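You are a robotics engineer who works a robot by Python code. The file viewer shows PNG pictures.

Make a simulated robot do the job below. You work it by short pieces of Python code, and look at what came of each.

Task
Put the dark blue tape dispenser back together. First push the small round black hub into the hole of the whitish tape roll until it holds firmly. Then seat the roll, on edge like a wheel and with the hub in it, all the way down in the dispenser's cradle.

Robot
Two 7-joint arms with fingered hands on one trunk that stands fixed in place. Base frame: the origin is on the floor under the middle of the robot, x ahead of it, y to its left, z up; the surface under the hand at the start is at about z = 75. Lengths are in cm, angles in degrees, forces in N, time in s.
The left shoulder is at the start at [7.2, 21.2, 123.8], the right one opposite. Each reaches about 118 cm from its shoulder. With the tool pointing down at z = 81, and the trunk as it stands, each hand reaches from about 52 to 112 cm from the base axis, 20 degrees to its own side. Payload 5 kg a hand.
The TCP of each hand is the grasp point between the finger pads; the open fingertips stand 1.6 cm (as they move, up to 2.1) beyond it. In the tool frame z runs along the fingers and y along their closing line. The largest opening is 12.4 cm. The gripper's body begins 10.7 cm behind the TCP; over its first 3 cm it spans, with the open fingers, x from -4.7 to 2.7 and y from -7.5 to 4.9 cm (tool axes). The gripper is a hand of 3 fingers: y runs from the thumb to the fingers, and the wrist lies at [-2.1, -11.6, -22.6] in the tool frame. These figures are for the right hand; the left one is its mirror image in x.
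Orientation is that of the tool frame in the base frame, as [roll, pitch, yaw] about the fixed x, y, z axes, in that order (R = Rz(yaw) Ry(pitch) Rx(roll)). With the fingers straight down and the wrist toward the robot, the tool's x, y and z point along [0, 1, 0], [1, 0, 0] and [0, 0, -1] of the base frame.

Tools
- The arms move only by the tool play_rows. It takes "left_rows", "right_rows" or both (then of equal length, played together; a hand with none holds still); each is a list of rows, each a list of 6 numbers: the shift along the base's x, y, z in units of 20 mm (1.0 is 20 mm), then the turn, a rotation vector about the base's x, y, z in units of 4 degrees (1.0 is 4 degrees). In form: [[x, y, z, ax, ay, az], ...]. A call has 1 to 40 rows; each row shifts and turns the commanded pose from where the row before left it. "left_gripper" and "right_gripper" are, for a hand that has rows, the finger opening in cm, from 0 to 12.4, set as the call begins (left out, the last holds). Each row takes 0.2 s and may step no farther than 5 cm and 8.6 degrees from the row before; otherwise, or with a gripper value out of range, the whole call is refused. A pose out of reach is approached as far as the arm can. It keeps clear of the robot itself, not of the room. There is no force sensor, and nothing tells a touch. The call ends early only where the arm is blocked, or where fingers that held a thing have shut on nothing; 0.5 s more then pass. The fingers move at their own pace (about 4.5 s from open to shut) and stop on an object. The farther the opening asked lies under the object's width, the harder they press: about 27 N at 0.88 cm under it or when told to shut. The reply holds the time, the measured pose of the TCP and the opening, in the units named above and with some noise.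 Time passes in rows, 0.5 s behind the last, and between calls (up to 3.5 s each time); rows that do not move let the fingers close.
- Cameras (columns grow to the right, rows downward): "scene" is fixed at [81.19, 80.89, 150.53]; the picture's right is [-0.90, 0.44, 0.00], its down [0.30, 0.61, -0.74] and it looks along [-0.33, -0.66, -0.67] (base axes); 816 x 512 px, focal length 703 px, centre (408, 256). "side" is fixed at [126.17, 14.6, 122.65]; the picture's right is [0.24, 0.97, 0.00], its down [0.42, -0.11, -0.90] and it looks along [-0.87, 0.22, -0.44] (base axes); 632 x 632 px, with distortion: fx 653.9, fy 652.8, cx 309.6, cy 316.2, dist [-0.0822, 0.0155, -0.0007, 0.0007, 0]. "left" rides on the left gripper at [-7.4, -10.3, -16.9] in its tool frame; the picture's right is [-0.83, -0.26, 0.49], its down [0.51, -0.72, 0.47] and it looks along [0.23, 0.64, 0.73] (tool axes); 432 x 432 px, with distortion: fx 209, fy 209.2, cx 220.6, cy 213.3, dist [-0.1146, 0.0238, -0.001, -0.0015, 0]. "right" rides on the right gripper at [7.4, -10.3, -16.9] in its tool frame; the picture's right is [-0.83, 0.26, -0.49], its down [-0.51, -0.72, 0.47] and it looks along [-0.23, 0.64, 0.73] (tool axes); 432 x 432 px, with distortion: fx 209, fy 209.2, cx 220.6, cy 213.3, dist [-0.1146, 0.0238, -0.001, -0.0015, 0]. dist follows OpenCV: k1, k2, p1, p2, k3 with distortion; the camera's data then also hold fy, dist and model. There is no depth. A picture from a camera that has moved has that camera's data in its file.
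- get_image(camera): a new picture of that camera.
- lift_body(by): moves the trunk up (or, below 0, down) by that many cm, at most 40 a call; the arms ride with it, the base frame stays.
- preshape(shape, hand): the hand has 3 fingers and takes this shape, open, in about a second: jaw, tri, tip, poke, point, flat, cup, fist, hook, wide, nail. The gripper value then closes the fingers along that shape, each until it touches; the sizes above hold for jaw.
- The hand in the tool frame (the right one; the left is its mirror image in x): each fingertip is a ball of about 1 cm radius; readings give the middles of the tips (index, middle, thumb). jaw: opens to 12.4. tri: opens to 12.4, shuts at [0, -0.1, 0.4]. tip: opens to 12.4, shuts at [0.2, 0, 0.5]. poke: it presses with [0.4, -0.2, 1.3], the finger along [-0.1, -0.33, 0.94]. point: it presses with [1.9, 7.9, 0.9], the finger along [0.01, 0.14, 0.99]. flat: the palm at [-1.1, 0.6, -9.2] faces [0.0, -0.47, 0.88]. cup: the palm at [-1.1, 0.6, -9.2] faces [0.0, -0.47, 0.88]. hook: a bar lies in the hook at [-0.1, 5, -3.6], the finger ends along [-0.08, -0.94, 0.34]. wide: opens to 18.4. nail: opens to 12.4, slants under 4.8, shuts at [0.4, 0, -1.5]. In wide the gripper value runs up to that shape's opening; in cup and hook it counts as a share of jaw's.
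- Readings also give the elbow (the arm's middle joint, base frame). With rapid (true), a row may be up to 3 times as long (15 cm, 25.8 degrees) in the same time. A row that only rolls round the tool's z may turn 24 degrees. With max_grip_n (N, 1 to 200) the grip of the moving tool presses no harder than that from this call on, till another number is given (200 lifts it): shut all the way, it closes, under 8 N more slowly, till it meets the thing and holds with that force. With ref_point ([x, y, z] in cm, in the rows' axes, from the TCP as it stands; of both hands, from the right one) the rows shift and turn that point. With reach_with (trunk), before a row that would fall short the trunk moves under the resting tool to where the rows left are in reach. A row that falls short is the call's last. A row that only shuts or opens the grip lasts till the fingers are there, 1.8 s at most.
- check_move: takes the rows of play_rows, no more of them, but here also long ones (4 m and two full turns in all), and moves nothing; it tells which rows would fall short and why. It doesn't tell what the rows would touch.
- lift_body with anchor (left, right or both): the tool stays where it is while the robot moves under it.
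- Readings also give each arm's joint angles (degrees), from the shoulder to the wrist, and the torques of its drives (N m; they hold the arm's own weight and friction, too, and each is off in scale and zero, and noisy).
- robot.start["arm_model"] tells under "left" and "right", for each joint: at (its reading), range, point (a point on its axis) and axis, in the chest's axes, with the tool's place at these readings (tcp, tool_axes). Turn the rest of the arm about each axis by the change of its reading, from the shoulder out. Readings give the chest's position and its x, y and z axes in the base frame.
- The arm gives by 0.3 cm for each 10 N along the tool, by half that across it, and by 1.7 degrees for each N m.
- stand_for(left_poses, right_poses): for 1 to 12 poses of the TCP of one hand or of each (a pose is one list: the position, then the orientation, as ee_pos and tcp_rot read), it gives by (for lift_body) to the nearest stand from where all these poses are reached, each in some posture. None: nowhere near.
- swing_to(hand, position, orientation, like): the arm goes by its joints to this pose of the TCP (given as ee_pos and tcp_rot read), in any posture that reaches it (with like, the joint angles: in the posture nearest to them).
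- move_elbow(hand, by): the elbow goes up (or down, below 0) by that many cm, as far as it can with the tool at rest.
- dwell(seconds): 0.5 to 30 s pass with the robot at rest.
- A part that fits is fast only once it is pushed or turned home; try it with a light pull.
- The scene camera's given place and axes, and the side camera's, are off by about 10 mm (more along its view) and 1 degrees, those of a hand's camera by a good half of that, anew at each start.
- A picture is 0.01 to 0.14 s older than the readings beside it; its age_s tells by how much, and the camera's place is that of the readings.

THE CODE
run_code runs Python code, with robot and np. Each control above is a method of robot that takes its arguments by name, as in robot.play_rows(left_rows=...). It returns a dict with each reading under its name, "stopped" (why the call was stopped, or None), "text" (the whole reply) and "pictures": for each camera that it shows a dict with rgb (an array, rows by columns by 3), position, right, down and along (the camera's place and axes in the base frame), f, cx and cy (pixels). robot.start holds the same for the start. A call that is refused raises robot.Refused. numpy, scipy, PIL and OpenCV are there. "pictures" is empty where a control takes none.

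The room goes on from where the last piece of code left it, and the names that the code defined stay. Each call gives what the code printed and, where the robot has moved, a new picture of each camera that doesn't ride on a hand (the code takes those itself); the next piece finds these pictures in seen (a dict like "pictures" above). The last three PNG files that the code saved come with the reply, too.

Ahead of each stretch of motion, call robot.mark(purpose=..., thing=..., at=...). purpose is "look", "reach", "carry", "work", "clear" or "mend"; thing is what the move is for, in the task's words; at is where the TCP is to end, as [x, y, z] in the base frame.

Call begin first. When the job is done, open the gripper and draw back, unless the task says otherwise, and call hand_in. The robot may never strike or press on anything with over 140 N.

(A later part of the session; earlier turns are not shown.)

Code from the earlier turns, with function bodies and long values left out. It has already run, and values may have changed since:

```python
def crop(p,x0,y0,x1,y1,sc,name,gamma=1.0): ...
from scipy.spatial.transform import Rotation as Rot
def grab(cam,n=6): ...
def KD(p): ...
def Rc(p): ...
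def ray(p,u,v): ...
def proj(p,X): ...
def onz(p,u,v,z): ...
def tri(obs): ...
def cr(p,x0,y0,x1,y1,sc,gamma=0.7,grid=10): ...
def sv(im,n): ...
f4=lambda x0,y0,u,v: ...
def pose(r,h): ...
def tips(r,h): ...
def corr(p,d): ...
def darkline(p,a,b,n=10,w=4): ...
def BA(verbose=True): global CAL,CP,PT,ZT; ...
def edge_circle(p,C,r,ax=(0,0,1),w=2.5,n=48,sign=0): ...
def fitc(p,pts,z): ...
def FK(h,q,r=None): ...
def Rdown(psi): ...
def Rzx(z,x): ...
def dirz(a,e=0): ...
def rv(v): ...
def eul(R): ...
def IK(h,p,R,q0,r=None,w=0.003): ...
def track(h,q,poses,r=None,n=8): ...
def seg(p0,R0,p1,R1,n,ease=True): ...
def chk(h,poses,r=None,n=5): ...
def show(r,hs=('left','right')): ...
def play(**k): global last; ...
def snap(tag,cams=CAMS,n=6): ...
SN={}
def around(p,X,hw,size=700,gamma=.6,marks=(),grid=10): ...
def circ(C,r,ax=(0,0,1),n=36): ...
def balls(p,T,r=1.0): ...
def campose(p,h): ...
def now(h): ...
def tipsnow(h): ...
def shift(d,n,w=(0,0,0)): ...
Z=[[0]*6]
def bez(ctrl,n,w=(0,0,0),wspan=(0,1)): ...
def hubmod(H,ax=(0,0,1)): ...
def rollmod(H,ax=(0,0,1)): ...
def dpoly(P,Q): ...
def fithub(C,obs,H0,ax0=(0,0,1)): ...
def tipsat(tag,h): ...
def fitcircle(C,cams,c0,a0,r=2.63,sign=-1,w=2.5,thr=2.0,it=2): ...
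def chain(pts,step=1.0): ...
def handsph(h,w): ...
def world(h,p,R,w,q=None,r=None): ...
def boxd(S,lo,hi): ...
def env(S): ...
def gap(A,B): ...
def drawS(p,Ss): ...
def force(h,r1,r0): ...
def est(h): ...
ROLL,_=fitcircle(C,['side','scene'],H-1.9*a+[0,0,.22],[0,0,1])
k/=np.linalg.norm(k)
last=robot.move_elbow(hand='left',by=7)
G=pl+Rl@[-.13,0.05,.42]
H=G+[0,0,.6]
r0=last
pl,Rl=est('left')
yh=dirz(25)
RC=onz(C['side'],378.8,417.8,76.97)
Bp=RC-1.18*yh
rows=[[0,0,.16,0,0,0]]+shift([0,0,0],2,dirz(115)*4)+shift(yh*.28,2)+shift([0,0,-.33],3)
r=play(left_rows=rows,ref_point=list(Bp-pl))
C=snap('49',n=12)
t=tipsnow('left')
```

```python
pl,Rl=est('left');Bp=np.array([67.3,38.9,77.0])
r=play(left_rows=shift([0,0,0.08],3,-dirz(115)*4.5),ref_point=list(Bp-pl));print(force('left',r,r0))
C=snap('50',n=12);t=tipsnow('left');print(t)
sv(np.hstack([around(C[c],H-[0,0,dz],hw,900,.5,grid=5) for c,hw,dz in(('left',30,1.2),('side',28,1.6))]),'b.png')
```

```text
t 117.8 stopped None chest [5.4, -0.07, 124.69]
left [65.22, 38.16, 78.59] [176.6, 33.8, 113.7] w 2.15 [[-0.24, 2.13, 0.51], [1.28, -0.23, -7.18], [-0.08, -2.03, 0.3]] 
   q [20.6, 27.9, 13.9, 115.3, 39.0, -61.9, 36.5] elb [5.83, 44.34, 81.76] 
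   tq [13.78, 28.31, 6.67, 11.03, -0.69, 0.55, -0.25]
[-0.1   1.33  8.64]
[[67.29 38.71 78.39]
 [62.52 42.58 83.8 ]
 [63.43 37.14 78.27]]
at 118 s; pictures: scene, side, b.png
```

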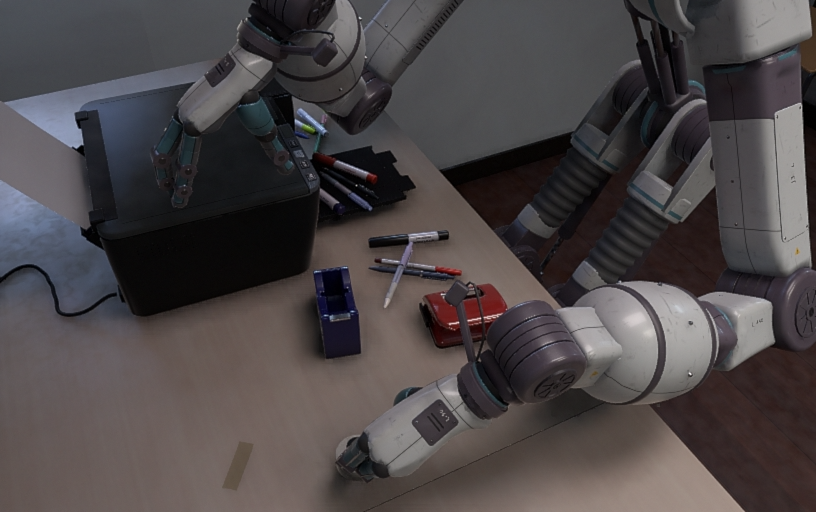

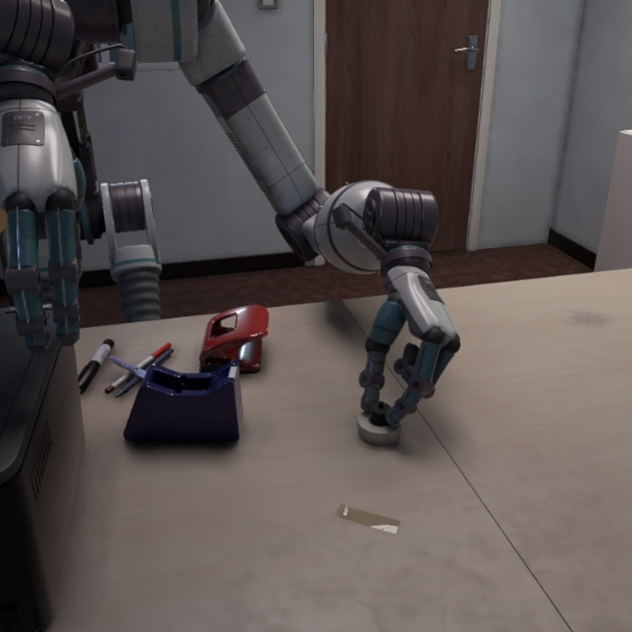

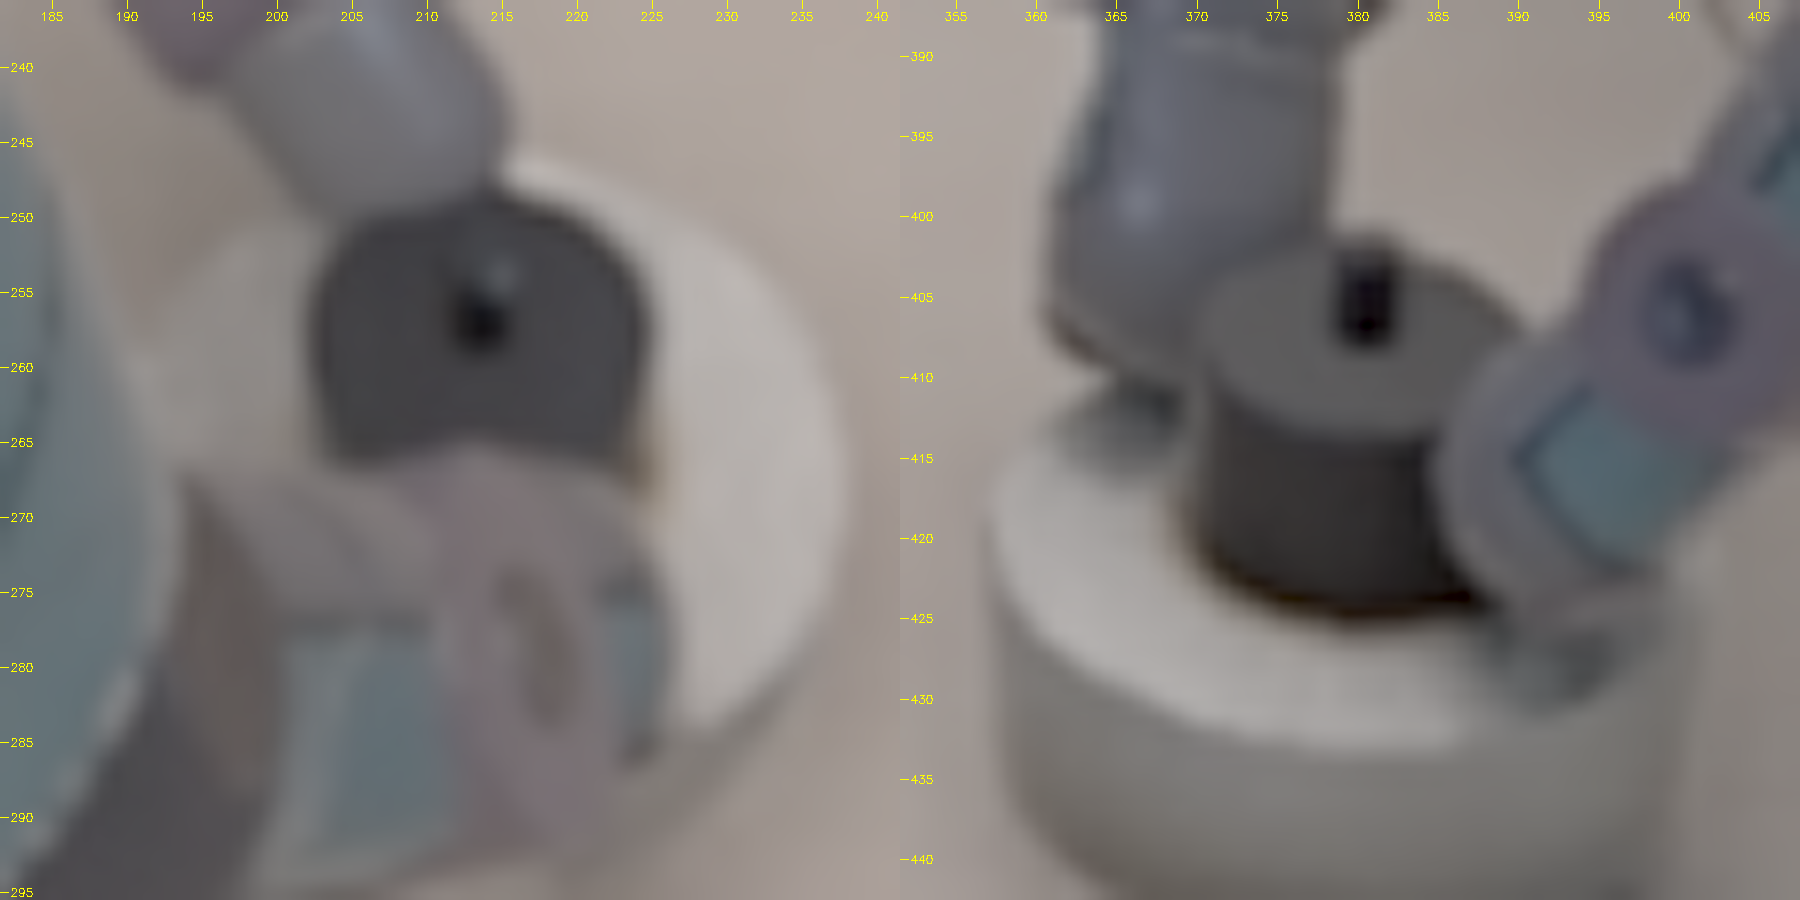

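```python
r=play(left_rows=[[0,0,.17,0,0,0]]);print(force('left',r,r0))
r=play(left_rows=Z*2,left_gripper=2.8)
C=snap('51',n=12);t=tipsnow('left');print(t)
sv(np.hstack([around(C[c],H-[0,0,dz],hw,900,.5,grid=5) for c,hw,dz in(('left',30,1.2),('side',28,1.6))]),'b.png')
```

```text
t 118.5 stopped None chest [5.33, 0.0, 124.76]
left [65.31, 38.12, 78.69] [176.2, 33.9, 113.4] w 2.12 [[-0.24, 2.13, 0.51], [1.28, -0.23, -7.18], [-0.08, -2.03, 0.3]] 
   q [20.4, 27.7, 14.0, 115.6, 38.9, -61.5, 36.4] elb [5.8, 44.02, 81.82] 
   tq [17.8, 30.16, 9.27, 14.14, -0.72, 1.47, -0.06]
[ 1.24 -0.58  1.87]
t 120.0 stopped None chest [5.33, 0.0, 124.77]
left [65.31, 38.11, 78.68] [176.0, 33.9, 113.4] w 2.65 [[-0.15, 2.44, 0.53], [1.28, -0.23, -7.18], [-0.09, -2.4, 0.26]] 
   q [20.3, 27.7, 14.0, 115.6, 38.8, -61.4, 36.3] elb [5.9, 44.01, 81.85] 
   tq [18.41, 30.84, 8.43, 14.32, -0.55, 0.9, -0.07]
[[67.5  38.85 78.46]
 [62.43 42.53 83.89]
 [63.04 36.95 78.37]]
at 120 s; pictures: scene, side, b.png
```

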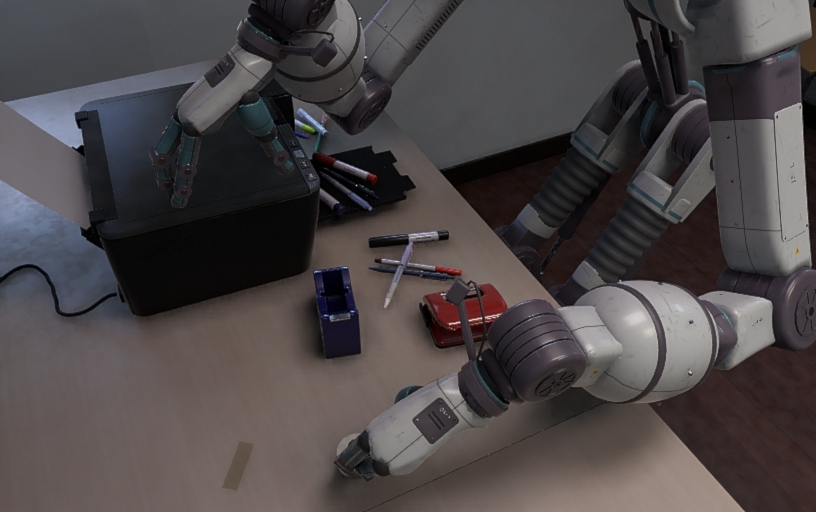

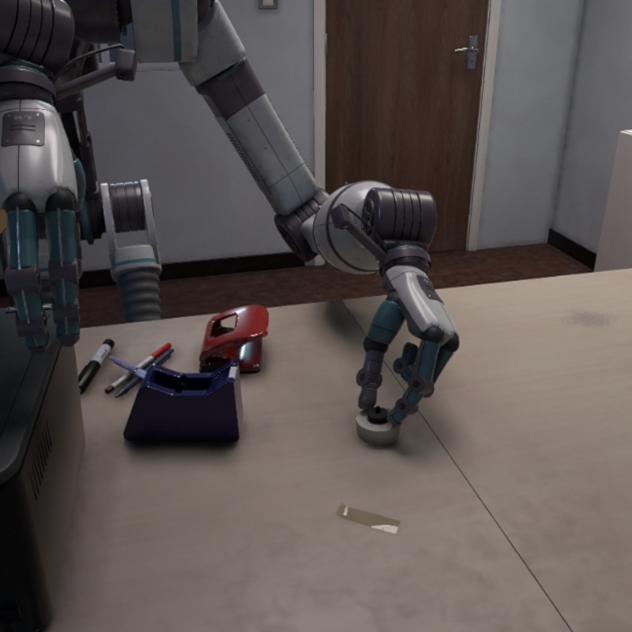

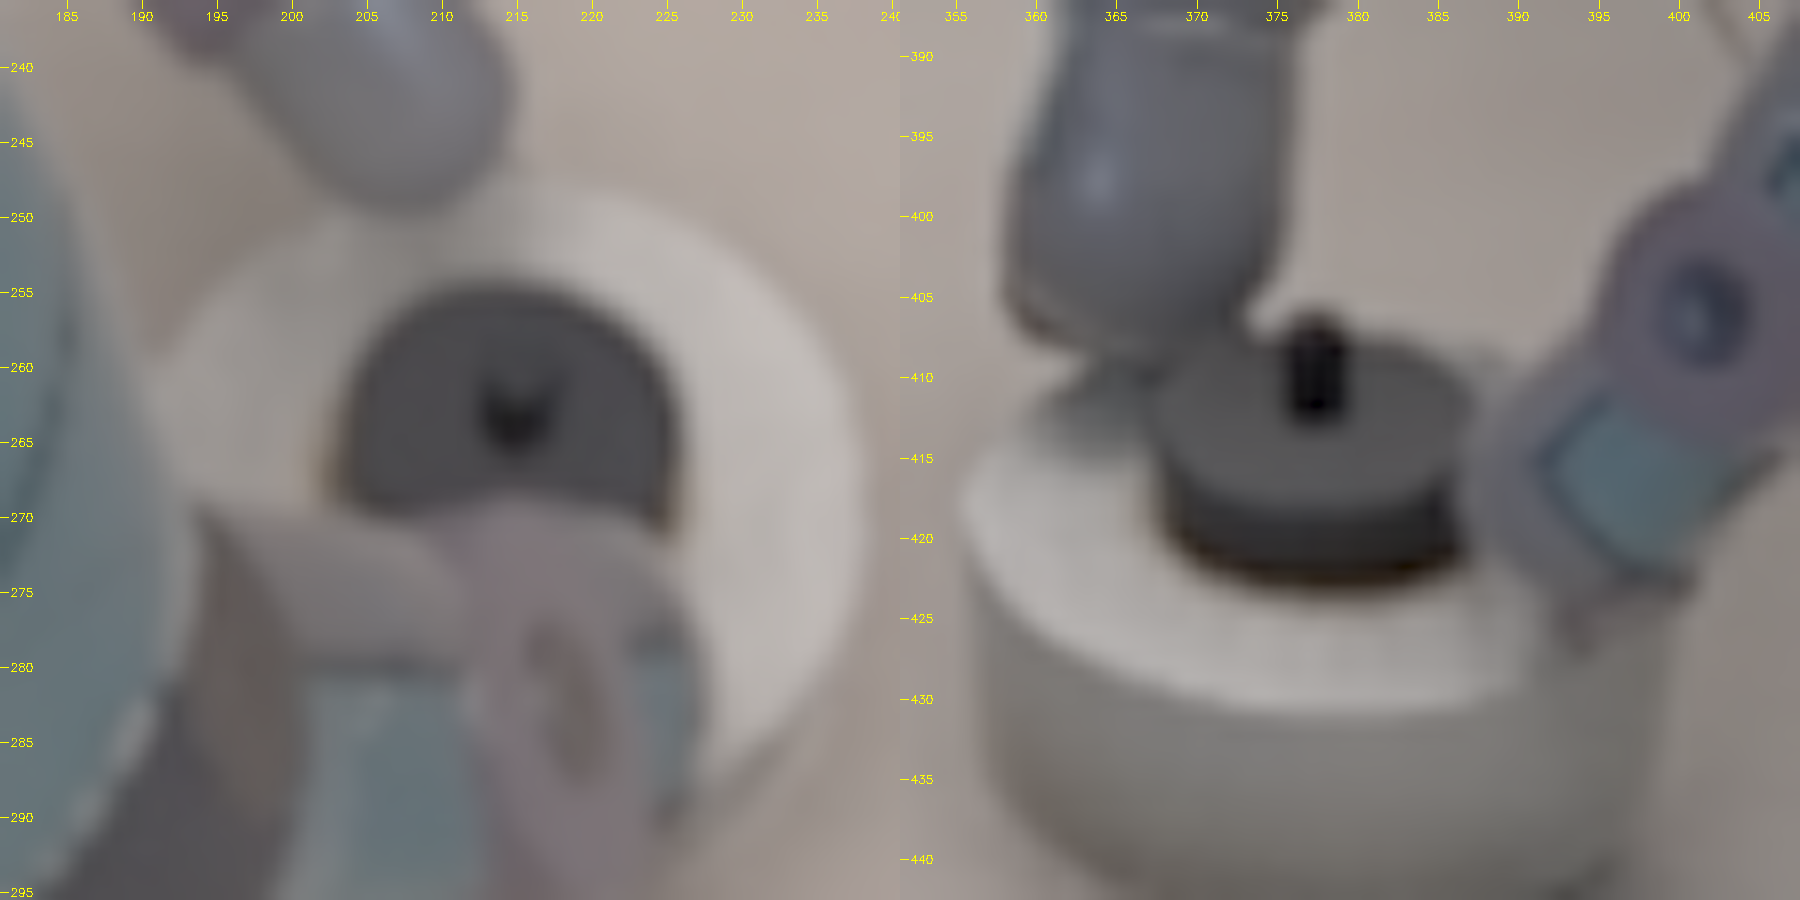

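```python
C=snap('52',n=4)
X=np.array([65.15,37.65,77.2])
ims=[around(C[k],X,5,500) for k in ['scene','side','left']]
print([type(i) for i in ims])
from PIL import Image
W=Image.new('RGB',(1500,500))
for i,im in enumerate(ims):
    W.paste(im if isinstance(im,Image.Image) else Image.fromarray(im),(500*i,0))
W.save('a.png')
print(last['text'])
```

```text
[<class 'numpy.ndarray'>, <class 'numpy.ndarray'>, <class 'numpy.ndarray'>]
t: 120.0
left_ee_pos: [65.31, 38.11, 78.68]
left_tcp_rot: [176.0, 33.9, 113.4]
left_gripper_width: 2.65
left_shape: tip
left_fingertips: [[-0.15, 2.44, 0.53], [1.28, -0.23, -7.18], [-0.09, -2.4, 0.26]]
left_joint angles: [20.3, 27.7, 14.0, 115.6, 38.8, -61.4, 36.3]
left_joint torques: [18.41, 30.84, 8.43, 14.32, -0.55, 0.9, -0.07]
left_elbow: [5.9, 44.01, 81.85]
right_ee_pos: [68.7, 5.58, 97.87]
right_tcp_rot: [-180.0, 0.0, 89.9]
right_gripper_width: 12.36
right_shape: jaw
right_fingertips: [[0.87, 7.14, 0.48], [-1.58, 7.25, 0.46], [0.02, -7.17, 0.19]]
right_joint angles: [67.4, 4.8, -37.4, 114.8, 6.2, -114.3, 39.8]
right_joint torques: [36.3, -6.53, 7.45, 12.61, -0.64, 1.29, -0.11]
right_elbow: [40.17, -22.77, 89.51]
left joints allow a turn about the tool's z of: [210.0, -70.0]
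trunk travel left (down, up): [-43.3, 13.1]
chest position: [5.33, 0.0, 124.77]
chest axes: [[0.8891, 0.0001, -0.4577], [0.0, 1.0, 0.0002], [0.4577, -0.0001, 0.8891]]
at 120 s; pictures: a.png
```

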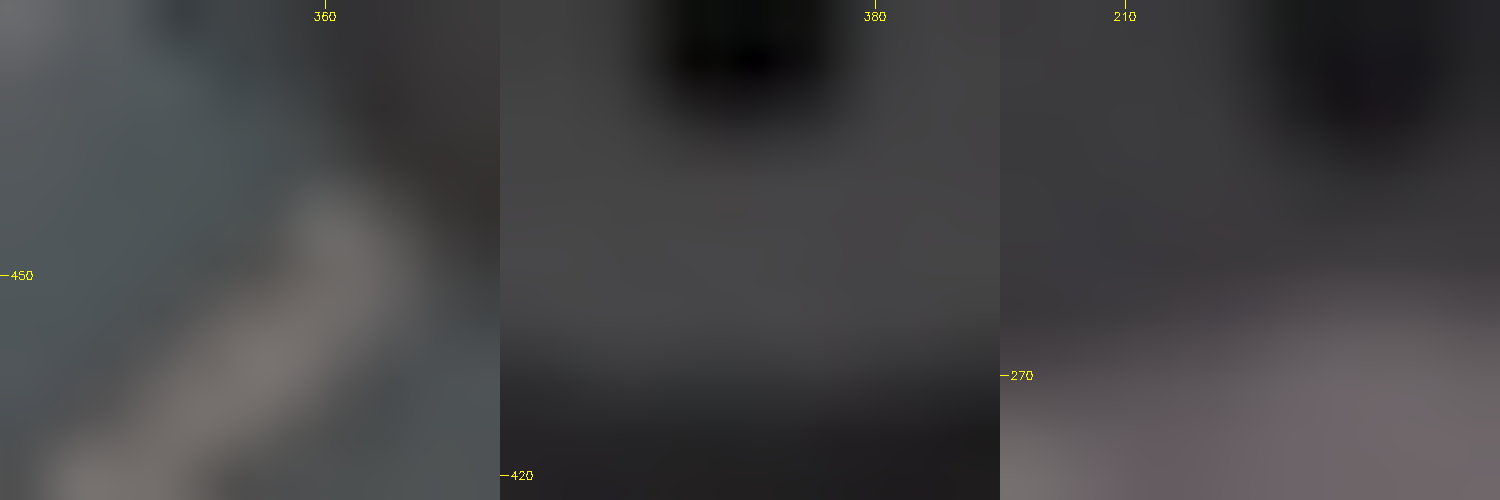

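```python
def tri3(C,X,hws=(45,55,50),size=520,name='a.png',marks=(),cams=('scene','side','left'),gamma=0.6):
    ims=[around(C[k],X,hw,size,gamma=gamma,marks=marks) for k,hw in zip(cams,hws)]
    Image.fromarray(np.hstack(ims).astype(np.uint8)).save(name)
tri3(C,X)
Image.fromarray(np.clip(C['scene']['rgb'],0,255).astype(np.uint8)).save('b.png')
Image.fromarray(np.clip(C['side']['rgb'],0,255).astype(np.uint8)).save('c.png')
print(list(SN.keys()))
```

```text
['1', '2', '3', '4', '5', '6', '7', '8', '9', '0', '10', '11', '12', '13', '14', '15', '16', '17', '18', '19', '20', '21', '22', '23', '24', '25', '26', '27', '28', '29', '30', '31', '32', '33', '34', '35', '36', '37', '38', '39', '40', '41', '42', '43', '44', '45', '46', '47', '48', '49', '50', '51', '52']
at 120 s; pictures: a.png, b.png, c.png
```

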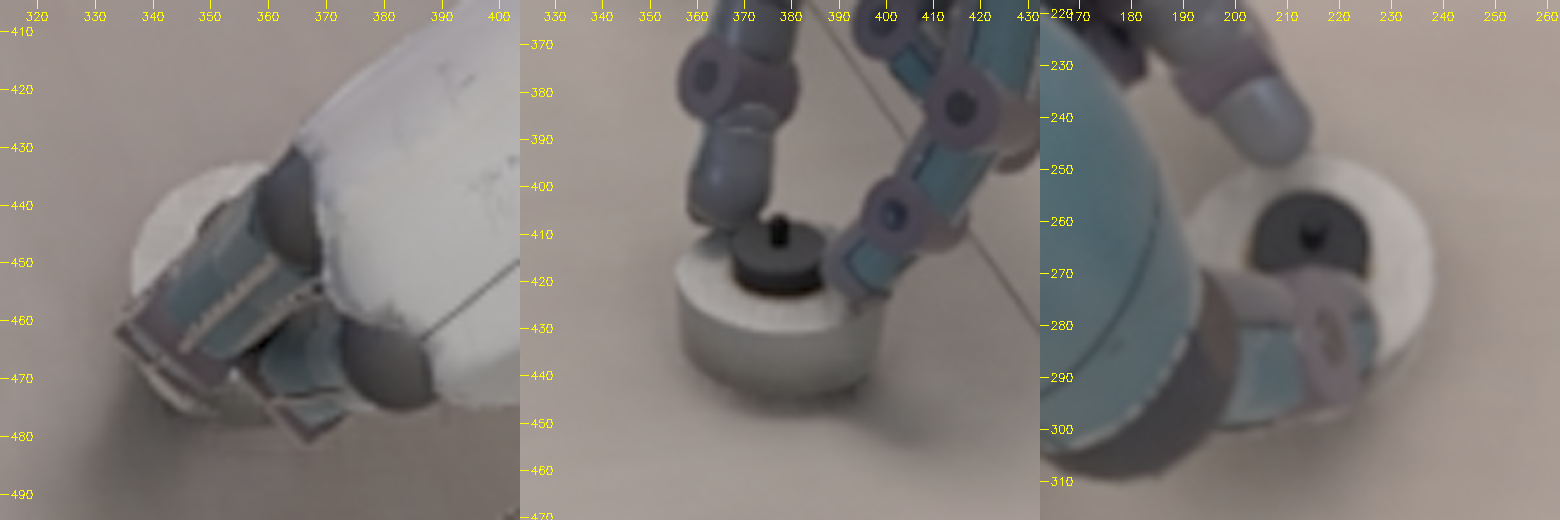

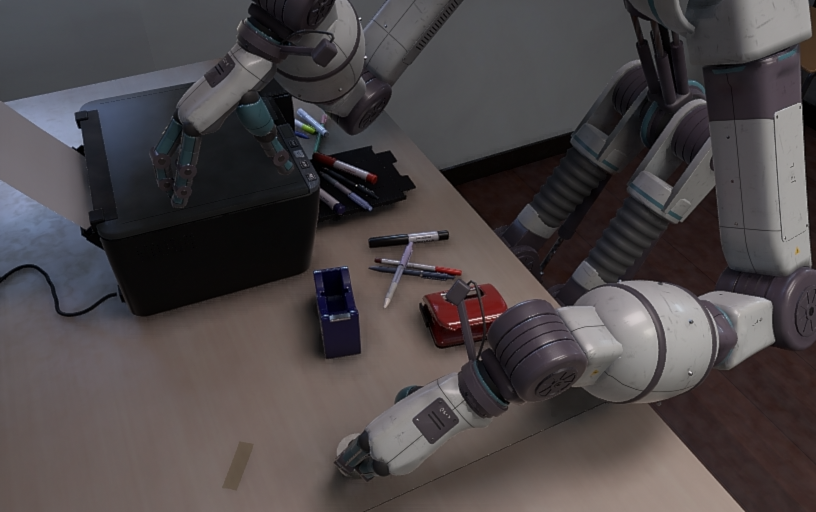

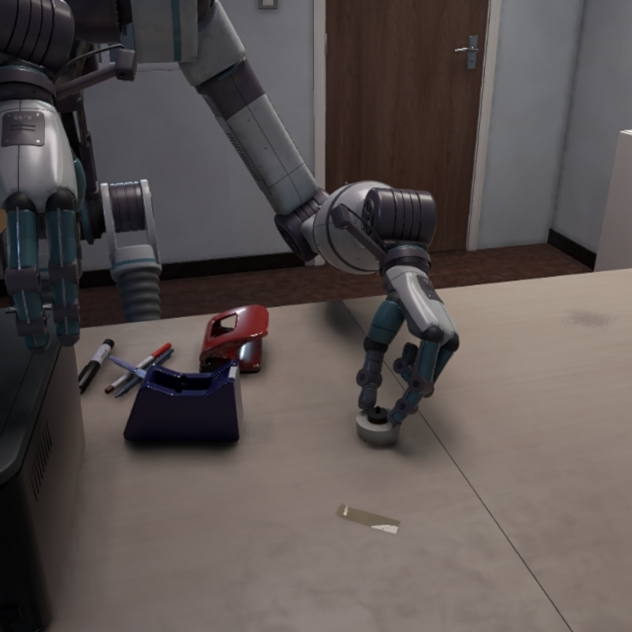

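```python
for t in ['0','1','2']:
    print(t, list(SN[t].keys()))
Image.fromarray(np.clip(CP['scene0']['rgb'],0,255).astype(np.uint8)).resize((1632,1024),Image.BICUBIC).save('b.png')
Image.fromarray(np.clip(CP['side0']['rgb'],0,255).astype(np.uint8)).resize((1264,1264),Image.BICUBIC).save('c.png')
```

```text
Traceback (most recent call last):
  File "code77", line 2, in <module>
    print(t, list(SN[t].keys()))
                  ^^^^^^^^^^
AttributeError: 'tuple' object has no attribute 'keys'
at 120 s; pictures: none, as the robot has not moved
```

```python
print([type(x) for x in SN['1']], list(SN['1'][0].keys())[:6], list(SN['1'][1].keys())[:6])
Image.fromarray(np.clip(CP['scene0']['rgb'],0,255).astype(np.uint8)).resize((1632,1024),Image.BICUBIC).save('b.png')
Image.fromarray(np.clip(CP['side0']['rgb'],0,255).astype(np.uint8)).resize((1264,1264),Image.BICUBIC).save('c.png')
```

```text
[<class 'dict'>, <class 'dict'>] ['scene', 'side', 'left', 'right'] ['stopped', 'text', 't', 'left_ee_pos', 'left_tcp_rot', 'left_gripper_width']
at 120 s; pictures: b.png, c.png
```

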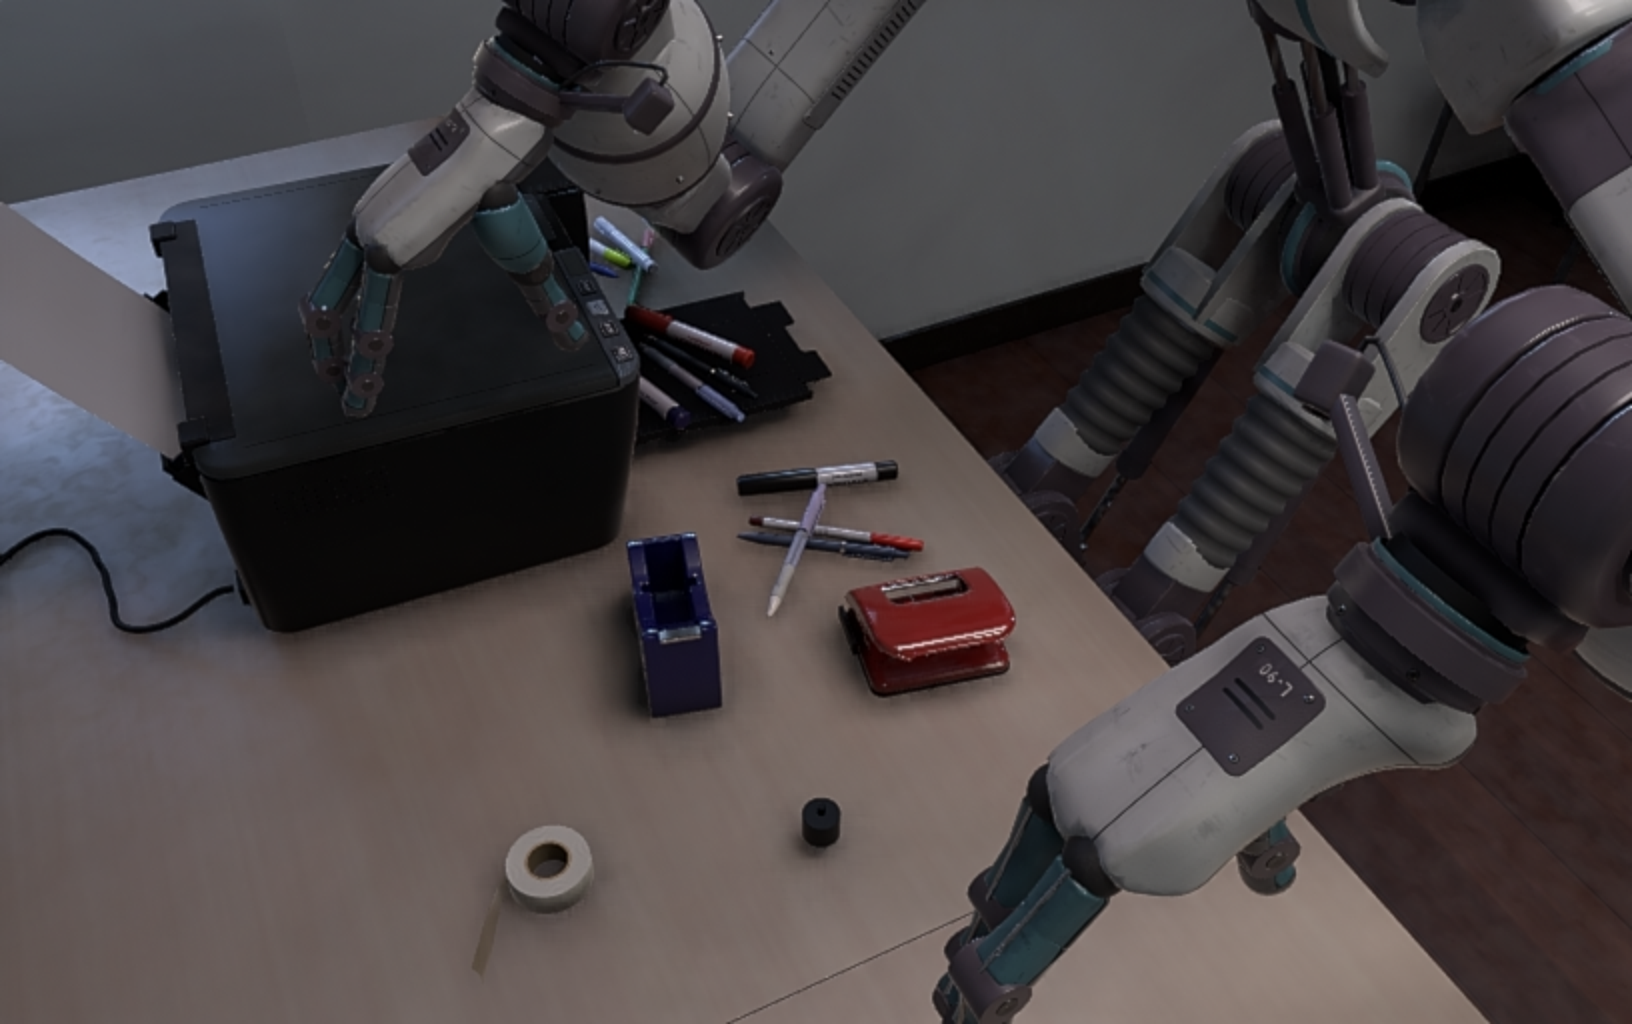

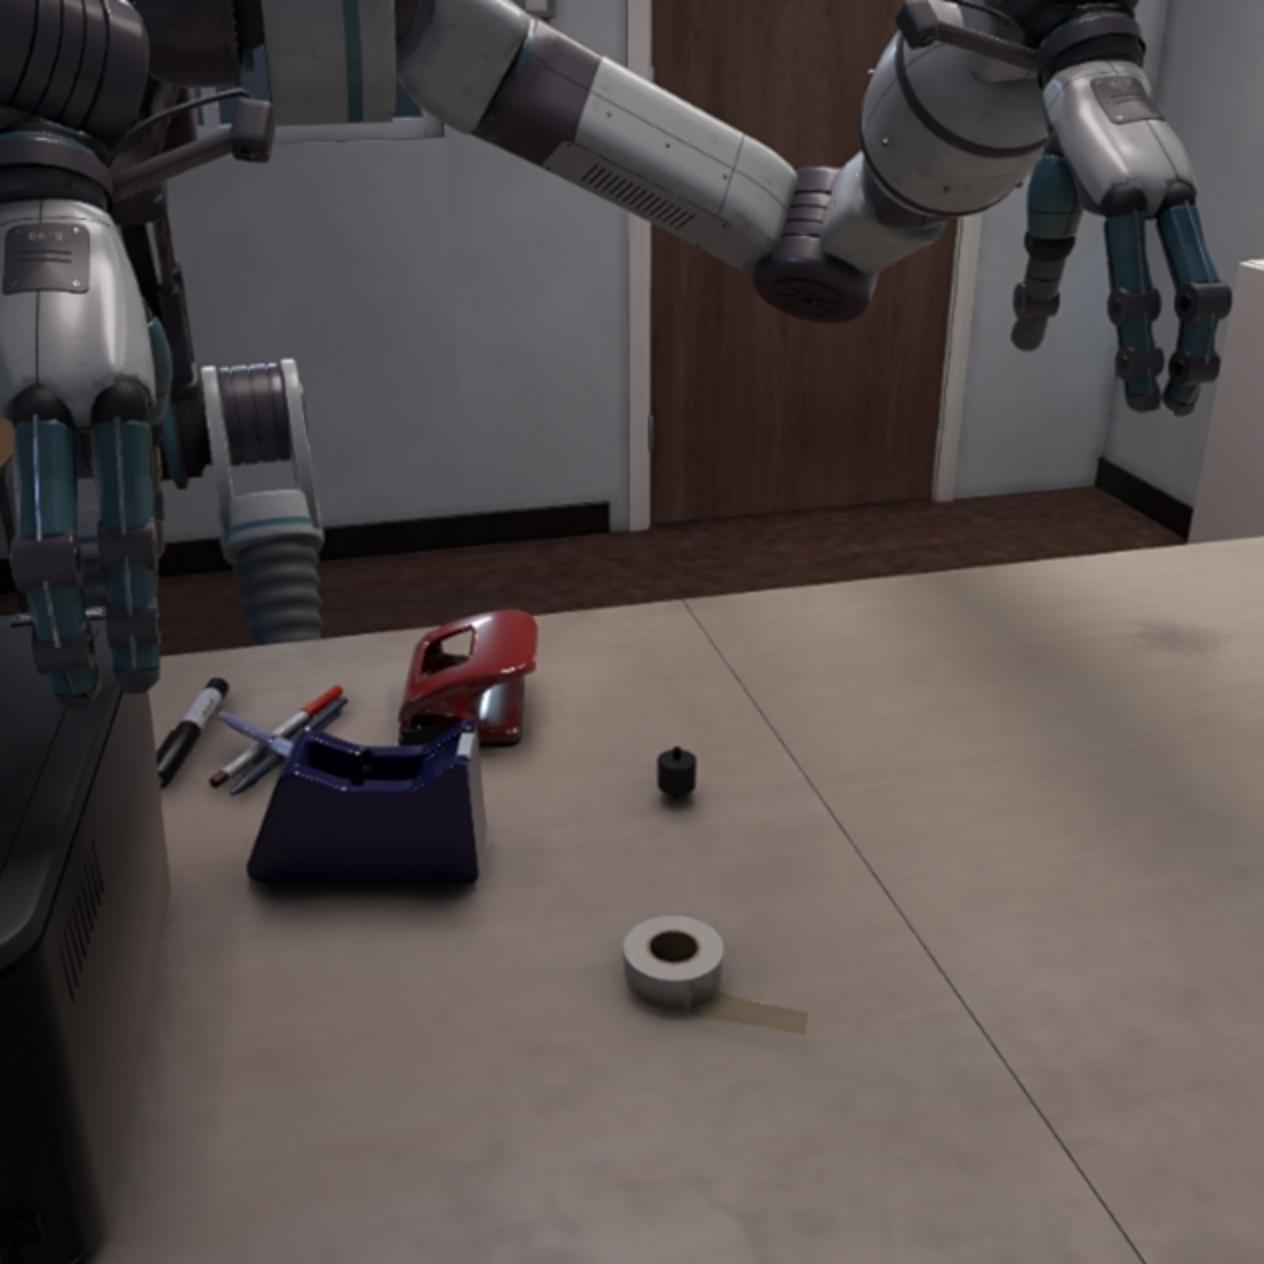

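```python
p,R=est('left'); print(p,R.round(3))
Rg=Rdown(-60)
print(chk('left',[(p+[0,0,2.5],R),(np.array([65.15,37.65,82.0]),Rg),(np.array([65.15,37.65,76.7]),Rg)]))
```

```text
[65.13 38.14 78.68] [[-0.33  0.9   0.28]
 [ 0.76  0.43 -0.48]
 [-0.56  0.06 -0.83]]
every row is in reach
left fingertips at the last pose, as now bent (base frame): [[75.6, 13.0, 52.8], [76.3, 19.3, 58.2], [71.9, 15.8, 52.7]]
None
at 120 s; pictures: scene, side
```

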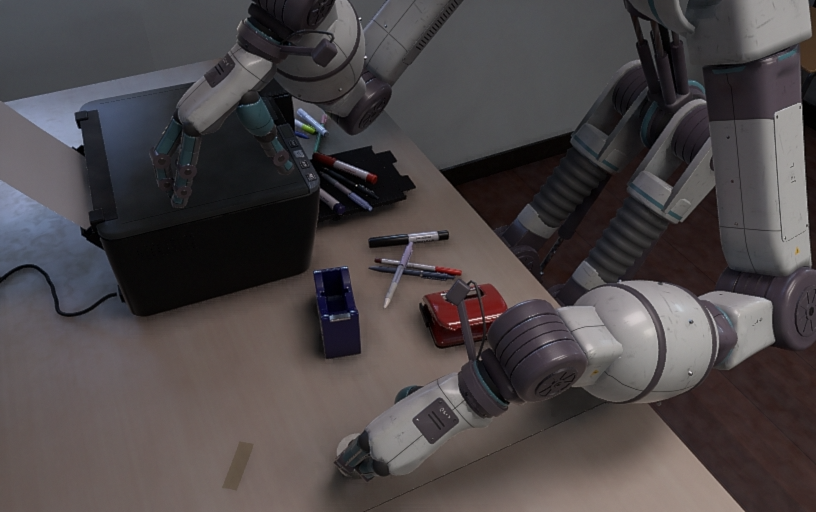

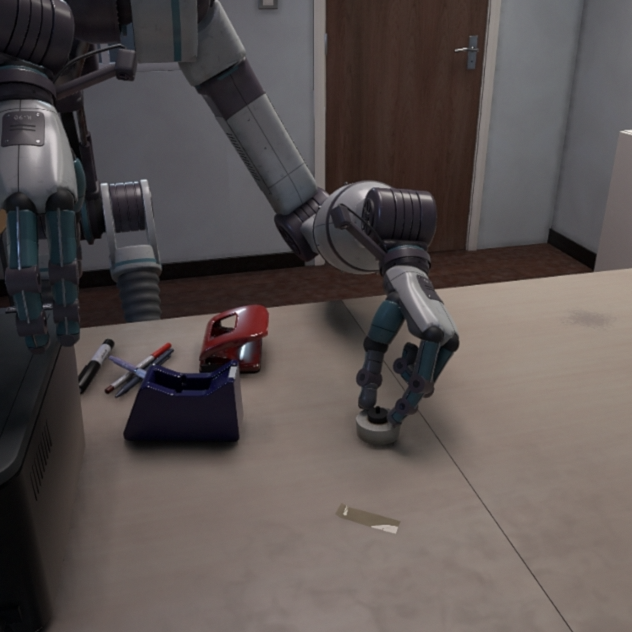

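```python
p,R=est('left')
Rg=Rdown(-60)
RC=np.array([65.15,37.65,76.02])
tgt=RC-Rg@np.array([0.35,0.05,0]); tgt[2]=81.5
w=np.degrees(Rot.from_matrix(Rg@R.T).as_rotvec()); print(w,np.linalg.norm(w))
d=tgt-p
rows=shift([0,0,1.6],2)+bez([[0,0,0],[0,0,2.2],[d[0],d[1],2.2],d-[0,0,1.6]],16,w)
print(np.abs(np.linalg.norm(np.array(rows)[:,3:],axis=1)).max()*4)
t=robot.check_move(left_rows=rows)['text'];print(t)
if t.startswith('every row'):
    robot.mark(purpose='reach',thing='tape roll',at=[float(tgt[0]),float(tgt[1]),76.7])
    play(left_rows=rows)
    last=robot.preshape(shape='jaw',hand='left'); print(last['text'])
    C=snap('53',n=5)
    tri3(C,RC+[0,0,1])
```

```text
[ 36.61  -7.69 -81.8 ] 89.94912346221979
7.42036348092873
every row is in reach
left fingertips at the last pose, as now bent (base frame): [[66.0, 35.3, 80.8], [65.9, 38.4, 88.5], [63.7, 39.4, 81.0]]
t 124.1 stopped None chest [5.37, 0.03, 124.77]
left [64.88, 37.43, 81.23] [179.9, -0.2, 30.2] w 2.76 [[-0.15, 2.44, 0.53], [1.26, -0.42, -5.7], [-0.08, -2.52, 0.39]] 
   q [42.3, 51.6, -11.0, 102.1, 79.6, -75.8, -43.3] elb [18.61, 58.31, 95.67] 
   tq [36.04, 40.78, 17.33, 9.53, 0.37, 1.06, 0.26]
t: 125.0
left_ee_pos: [64.88, 37.42, 81.25]
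left_tcp_rot: [179.9, -0.4, 30.2]
left_gripper_width: 11.44
left_shape: jaw
left_fingertips: [[-0.77, 7.02, 0.35], [1.53, 6.74, 0.48], [-0.02, -7.23, 0.16]]
left_joint angles: [42.3, 51.7, -11.1, 102.3, 79.4, -75.8, -43.2]
left_joint torques: [34.42, 40.8, 17.58, 10.19, 0.24, 1.41, 0.15]
left_elbow: [18.01, 58.25, 95.9]
right_ee_pos: [68.73, 5.58, 97.84]
right_tcp_rot: [-180.0, 0.0, 89.9]
right_gripper_width: 12.36
right_shape: jaw
right_fingertips: [[0.87, 7.14, 0.48], [-1.58, 7.25, 0.46], [0.02, -7.17, 0.19]]
right_joint angles: [67.4, 4.8, -37.4, 114.8, 6.2, -114.3, 39.8]
right_joint torques: [36.85, -7.39, 7.9, 11.15, -0.83, 1.23, -0.03]
right_elbow: [40.17, -22.77, 89.51]
trunk travel left (down, up): [-43.3, 13.1]
chest position: [5.37, 0.02, 124.77]
chest axes: [[0.8889, 0.0, -0.458], [0.0, 1.0, 0.0], [0.458, 0.0, 0.8889]]
at 126 s; pictures: scene, side, a.png
```

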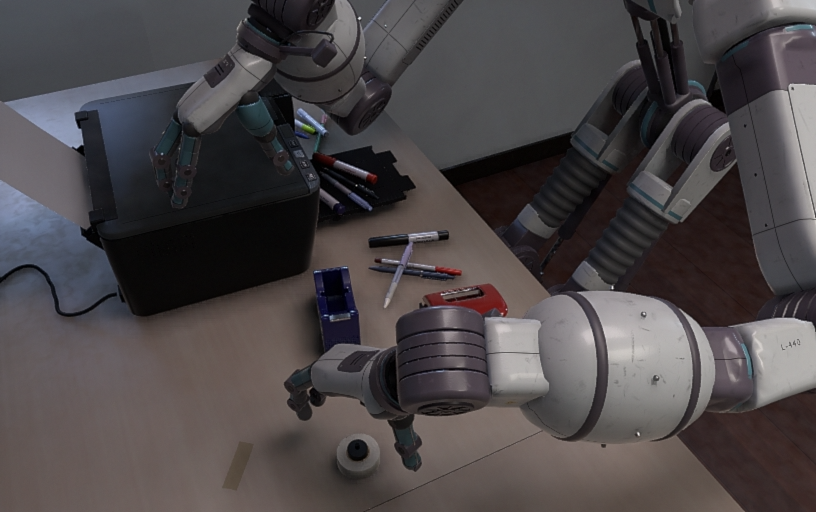

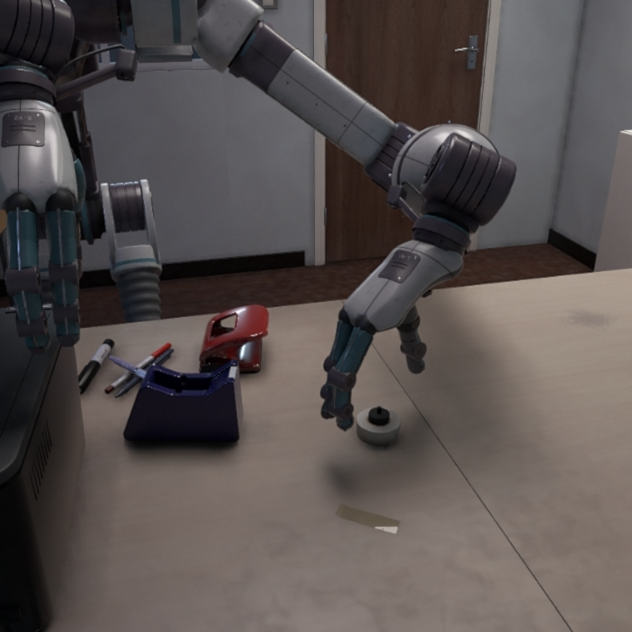

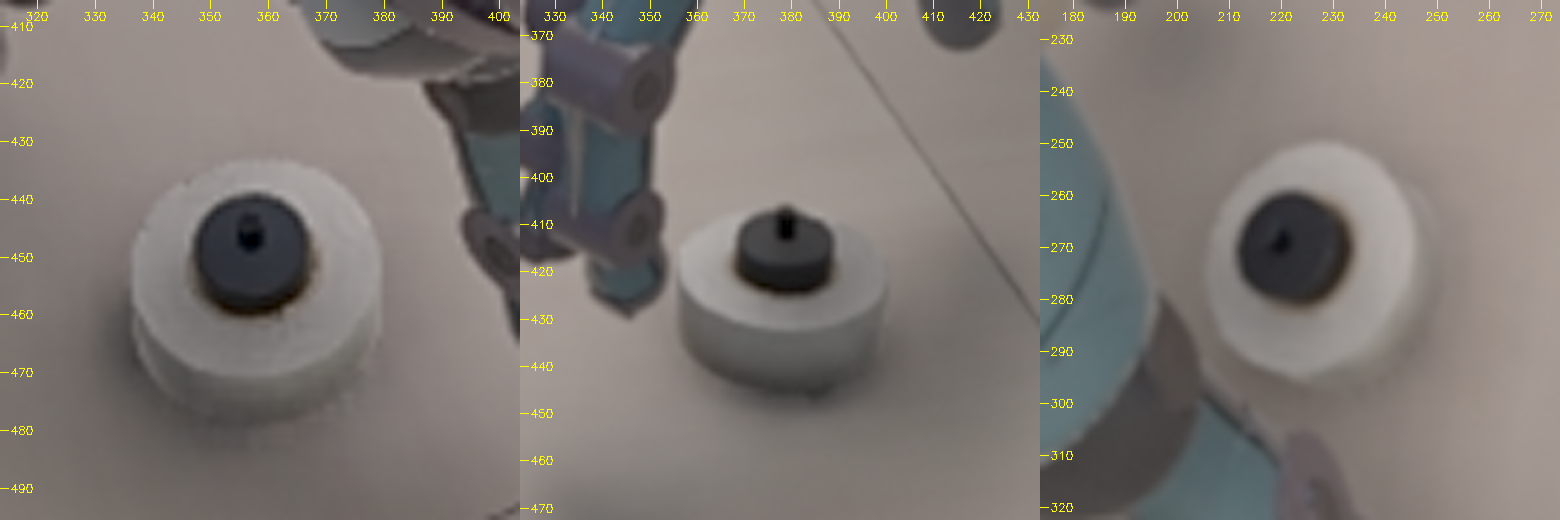

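```python
pp=tri([(C['scene'],357.1,443.3),(C['side'],379,407),(C['left'],218.2,268.8)])
print('pin top',pp)
for k,(u,v) in dict(scene=(358,452),side=(378,419.3),left=(226.3,272.5)).items(): print(k,onz(C[k],u,v,76.97))
top=np.array([65.15,37.72,76.97])
tri3(C,top,marks=[(circ(top,2.63,np.array([0,0,1.]),60),(0,255,0))],hws=(30,30,30))
```

```text
pin top (array([65.24, 37.58, 78.56]), [0.13, 0.07, 0.12])
scene [65.36 37.67 76.97]
side [65.4  37.53 76.97]
left [64.94 37.61 76.97]
at 126 s; pictures: a.png
```

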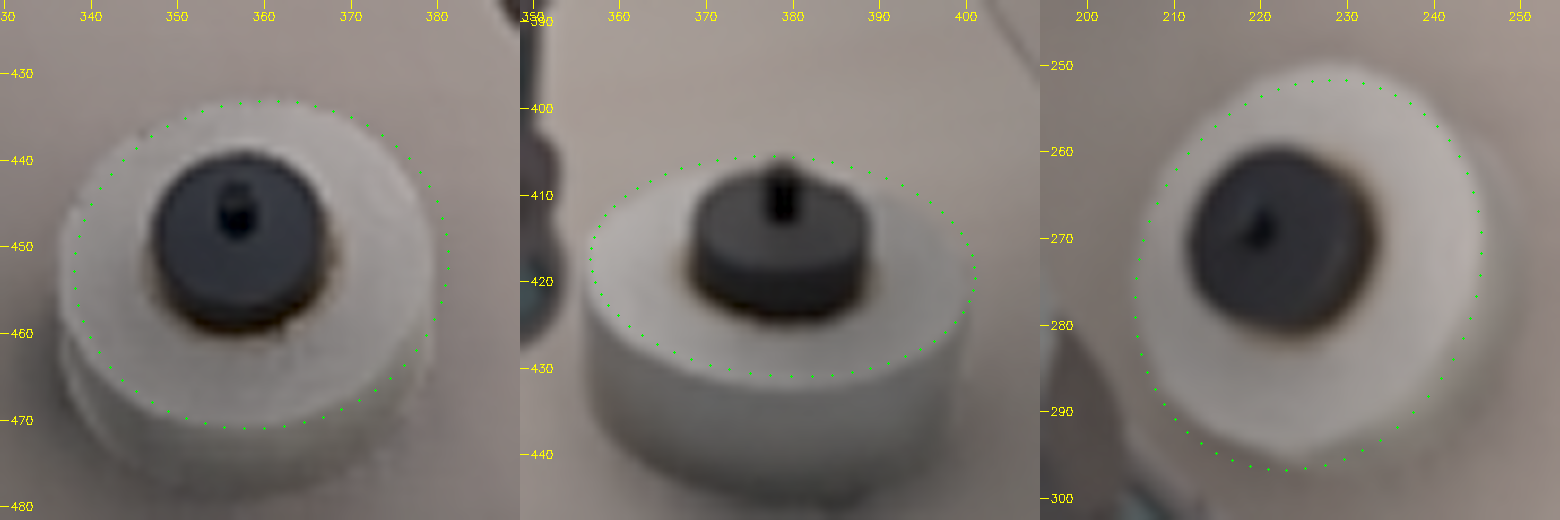

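```python
p,R=est('left')
RC=np.array([65.17,37.62,76.02])
tgt=RC-Rg@np.array([0.35,0.05,0]); tgt[2]=76.7
w=np.degrees(Rot.from_matrix(Rg@R.T).as_rotvec()); print(p,tgt,w)
robot.mark(purpose='reach',thing='tape roll',at=[float(x) for x in tgt])
play(left_rows=seg(p,R,tgt,Rg,9),left_gripper=6.0,max_grip_n=200)
C=snap('54',n=4)
T=tipsnow('left');print(T)
tri3(C,RC+[0,0,1])
```

```text
[64.79 37.4  81.15] [64.84 37.49 76.7 ] [-0.17  0.28 -0.21]
t 129.9 stopped None chest [5.36, 0.02, 124.77]
left [65.16, 37.63, 76.78] [179.7, 0.1, 29.7] w 5.96 [[-0.83, 3.85, 0.48], [1.64, 4.04, 0.5], [0.06, -4.08, 0.26]] 
   q [40.8, 49.9, -12.2, 98.8, 78.8, -73.4, -47.2] elb [18.01, 57.58, 94.03] 
   tq [34.35, 40.97, 17.31, 10.71, 0.06, 0.95, 0.15]
[[66.11 33.8  76.32]
 [68.35 34.86 76.3 ]
 [62.96 41.13 76.51]]
at 130 s; pictures: scene, side, a.png
```

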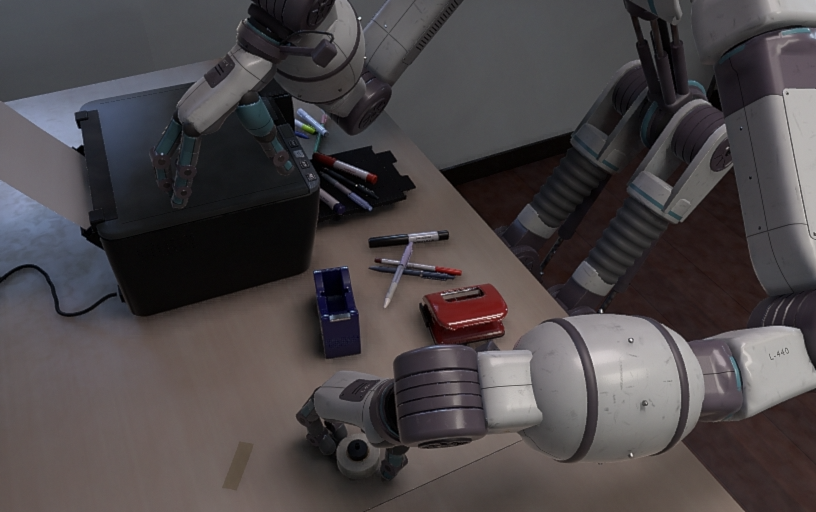

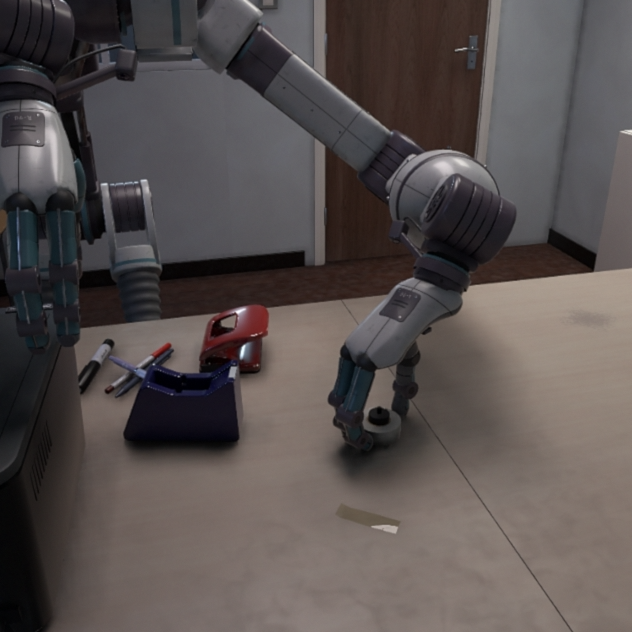

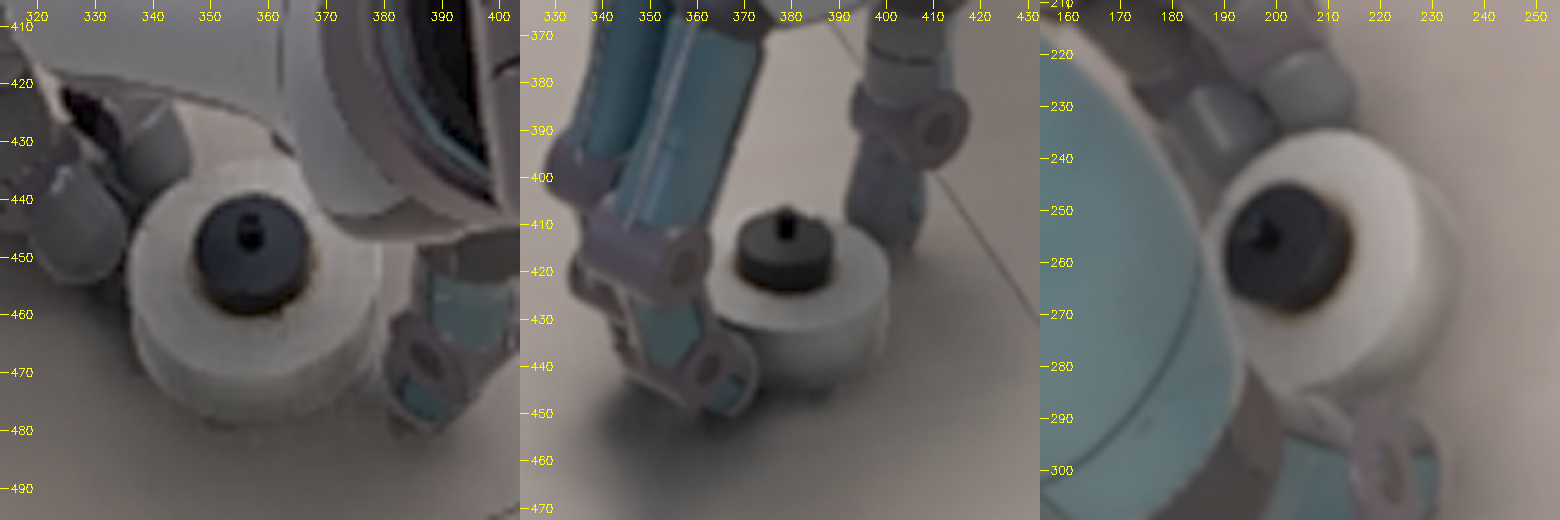

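```python
play(left_rows=shift([-0.1,-0.08,-0.12],1)+Z*4,left_gripper=4.0,max_grip_n=200)
r_grip=last
print(tipsnow('left'))
C=snap('55',n=4)
tri3(C,RC+[0,0,1],name='a.png')
```

```text
t 131.4 stopped None chest [5.36, 0.02, 124.77]
left [64.91, 37.56, 76.77] [179.7, 0.0, 29.7] w 4.35 [[-0.86, 2.9, 0.55], [1.63, 3.08, 0.58], [0.01, -3.37, 0.45]] 
   q [40.5, 50.0, -12.1, 99.0, 78.7, -73.3, -47.1] elb [17.85, 57.31, 94.33] 
   tq [34.31, 39.93, 16.87, 11.04, 0.32, 1.1, 0.1]
[[65.53 34.76 76.19]
 [67.78 35.83 76.16]
 [63.18 40.63 76.27]]
at 131 s; pictures: scene, side, a.png
```

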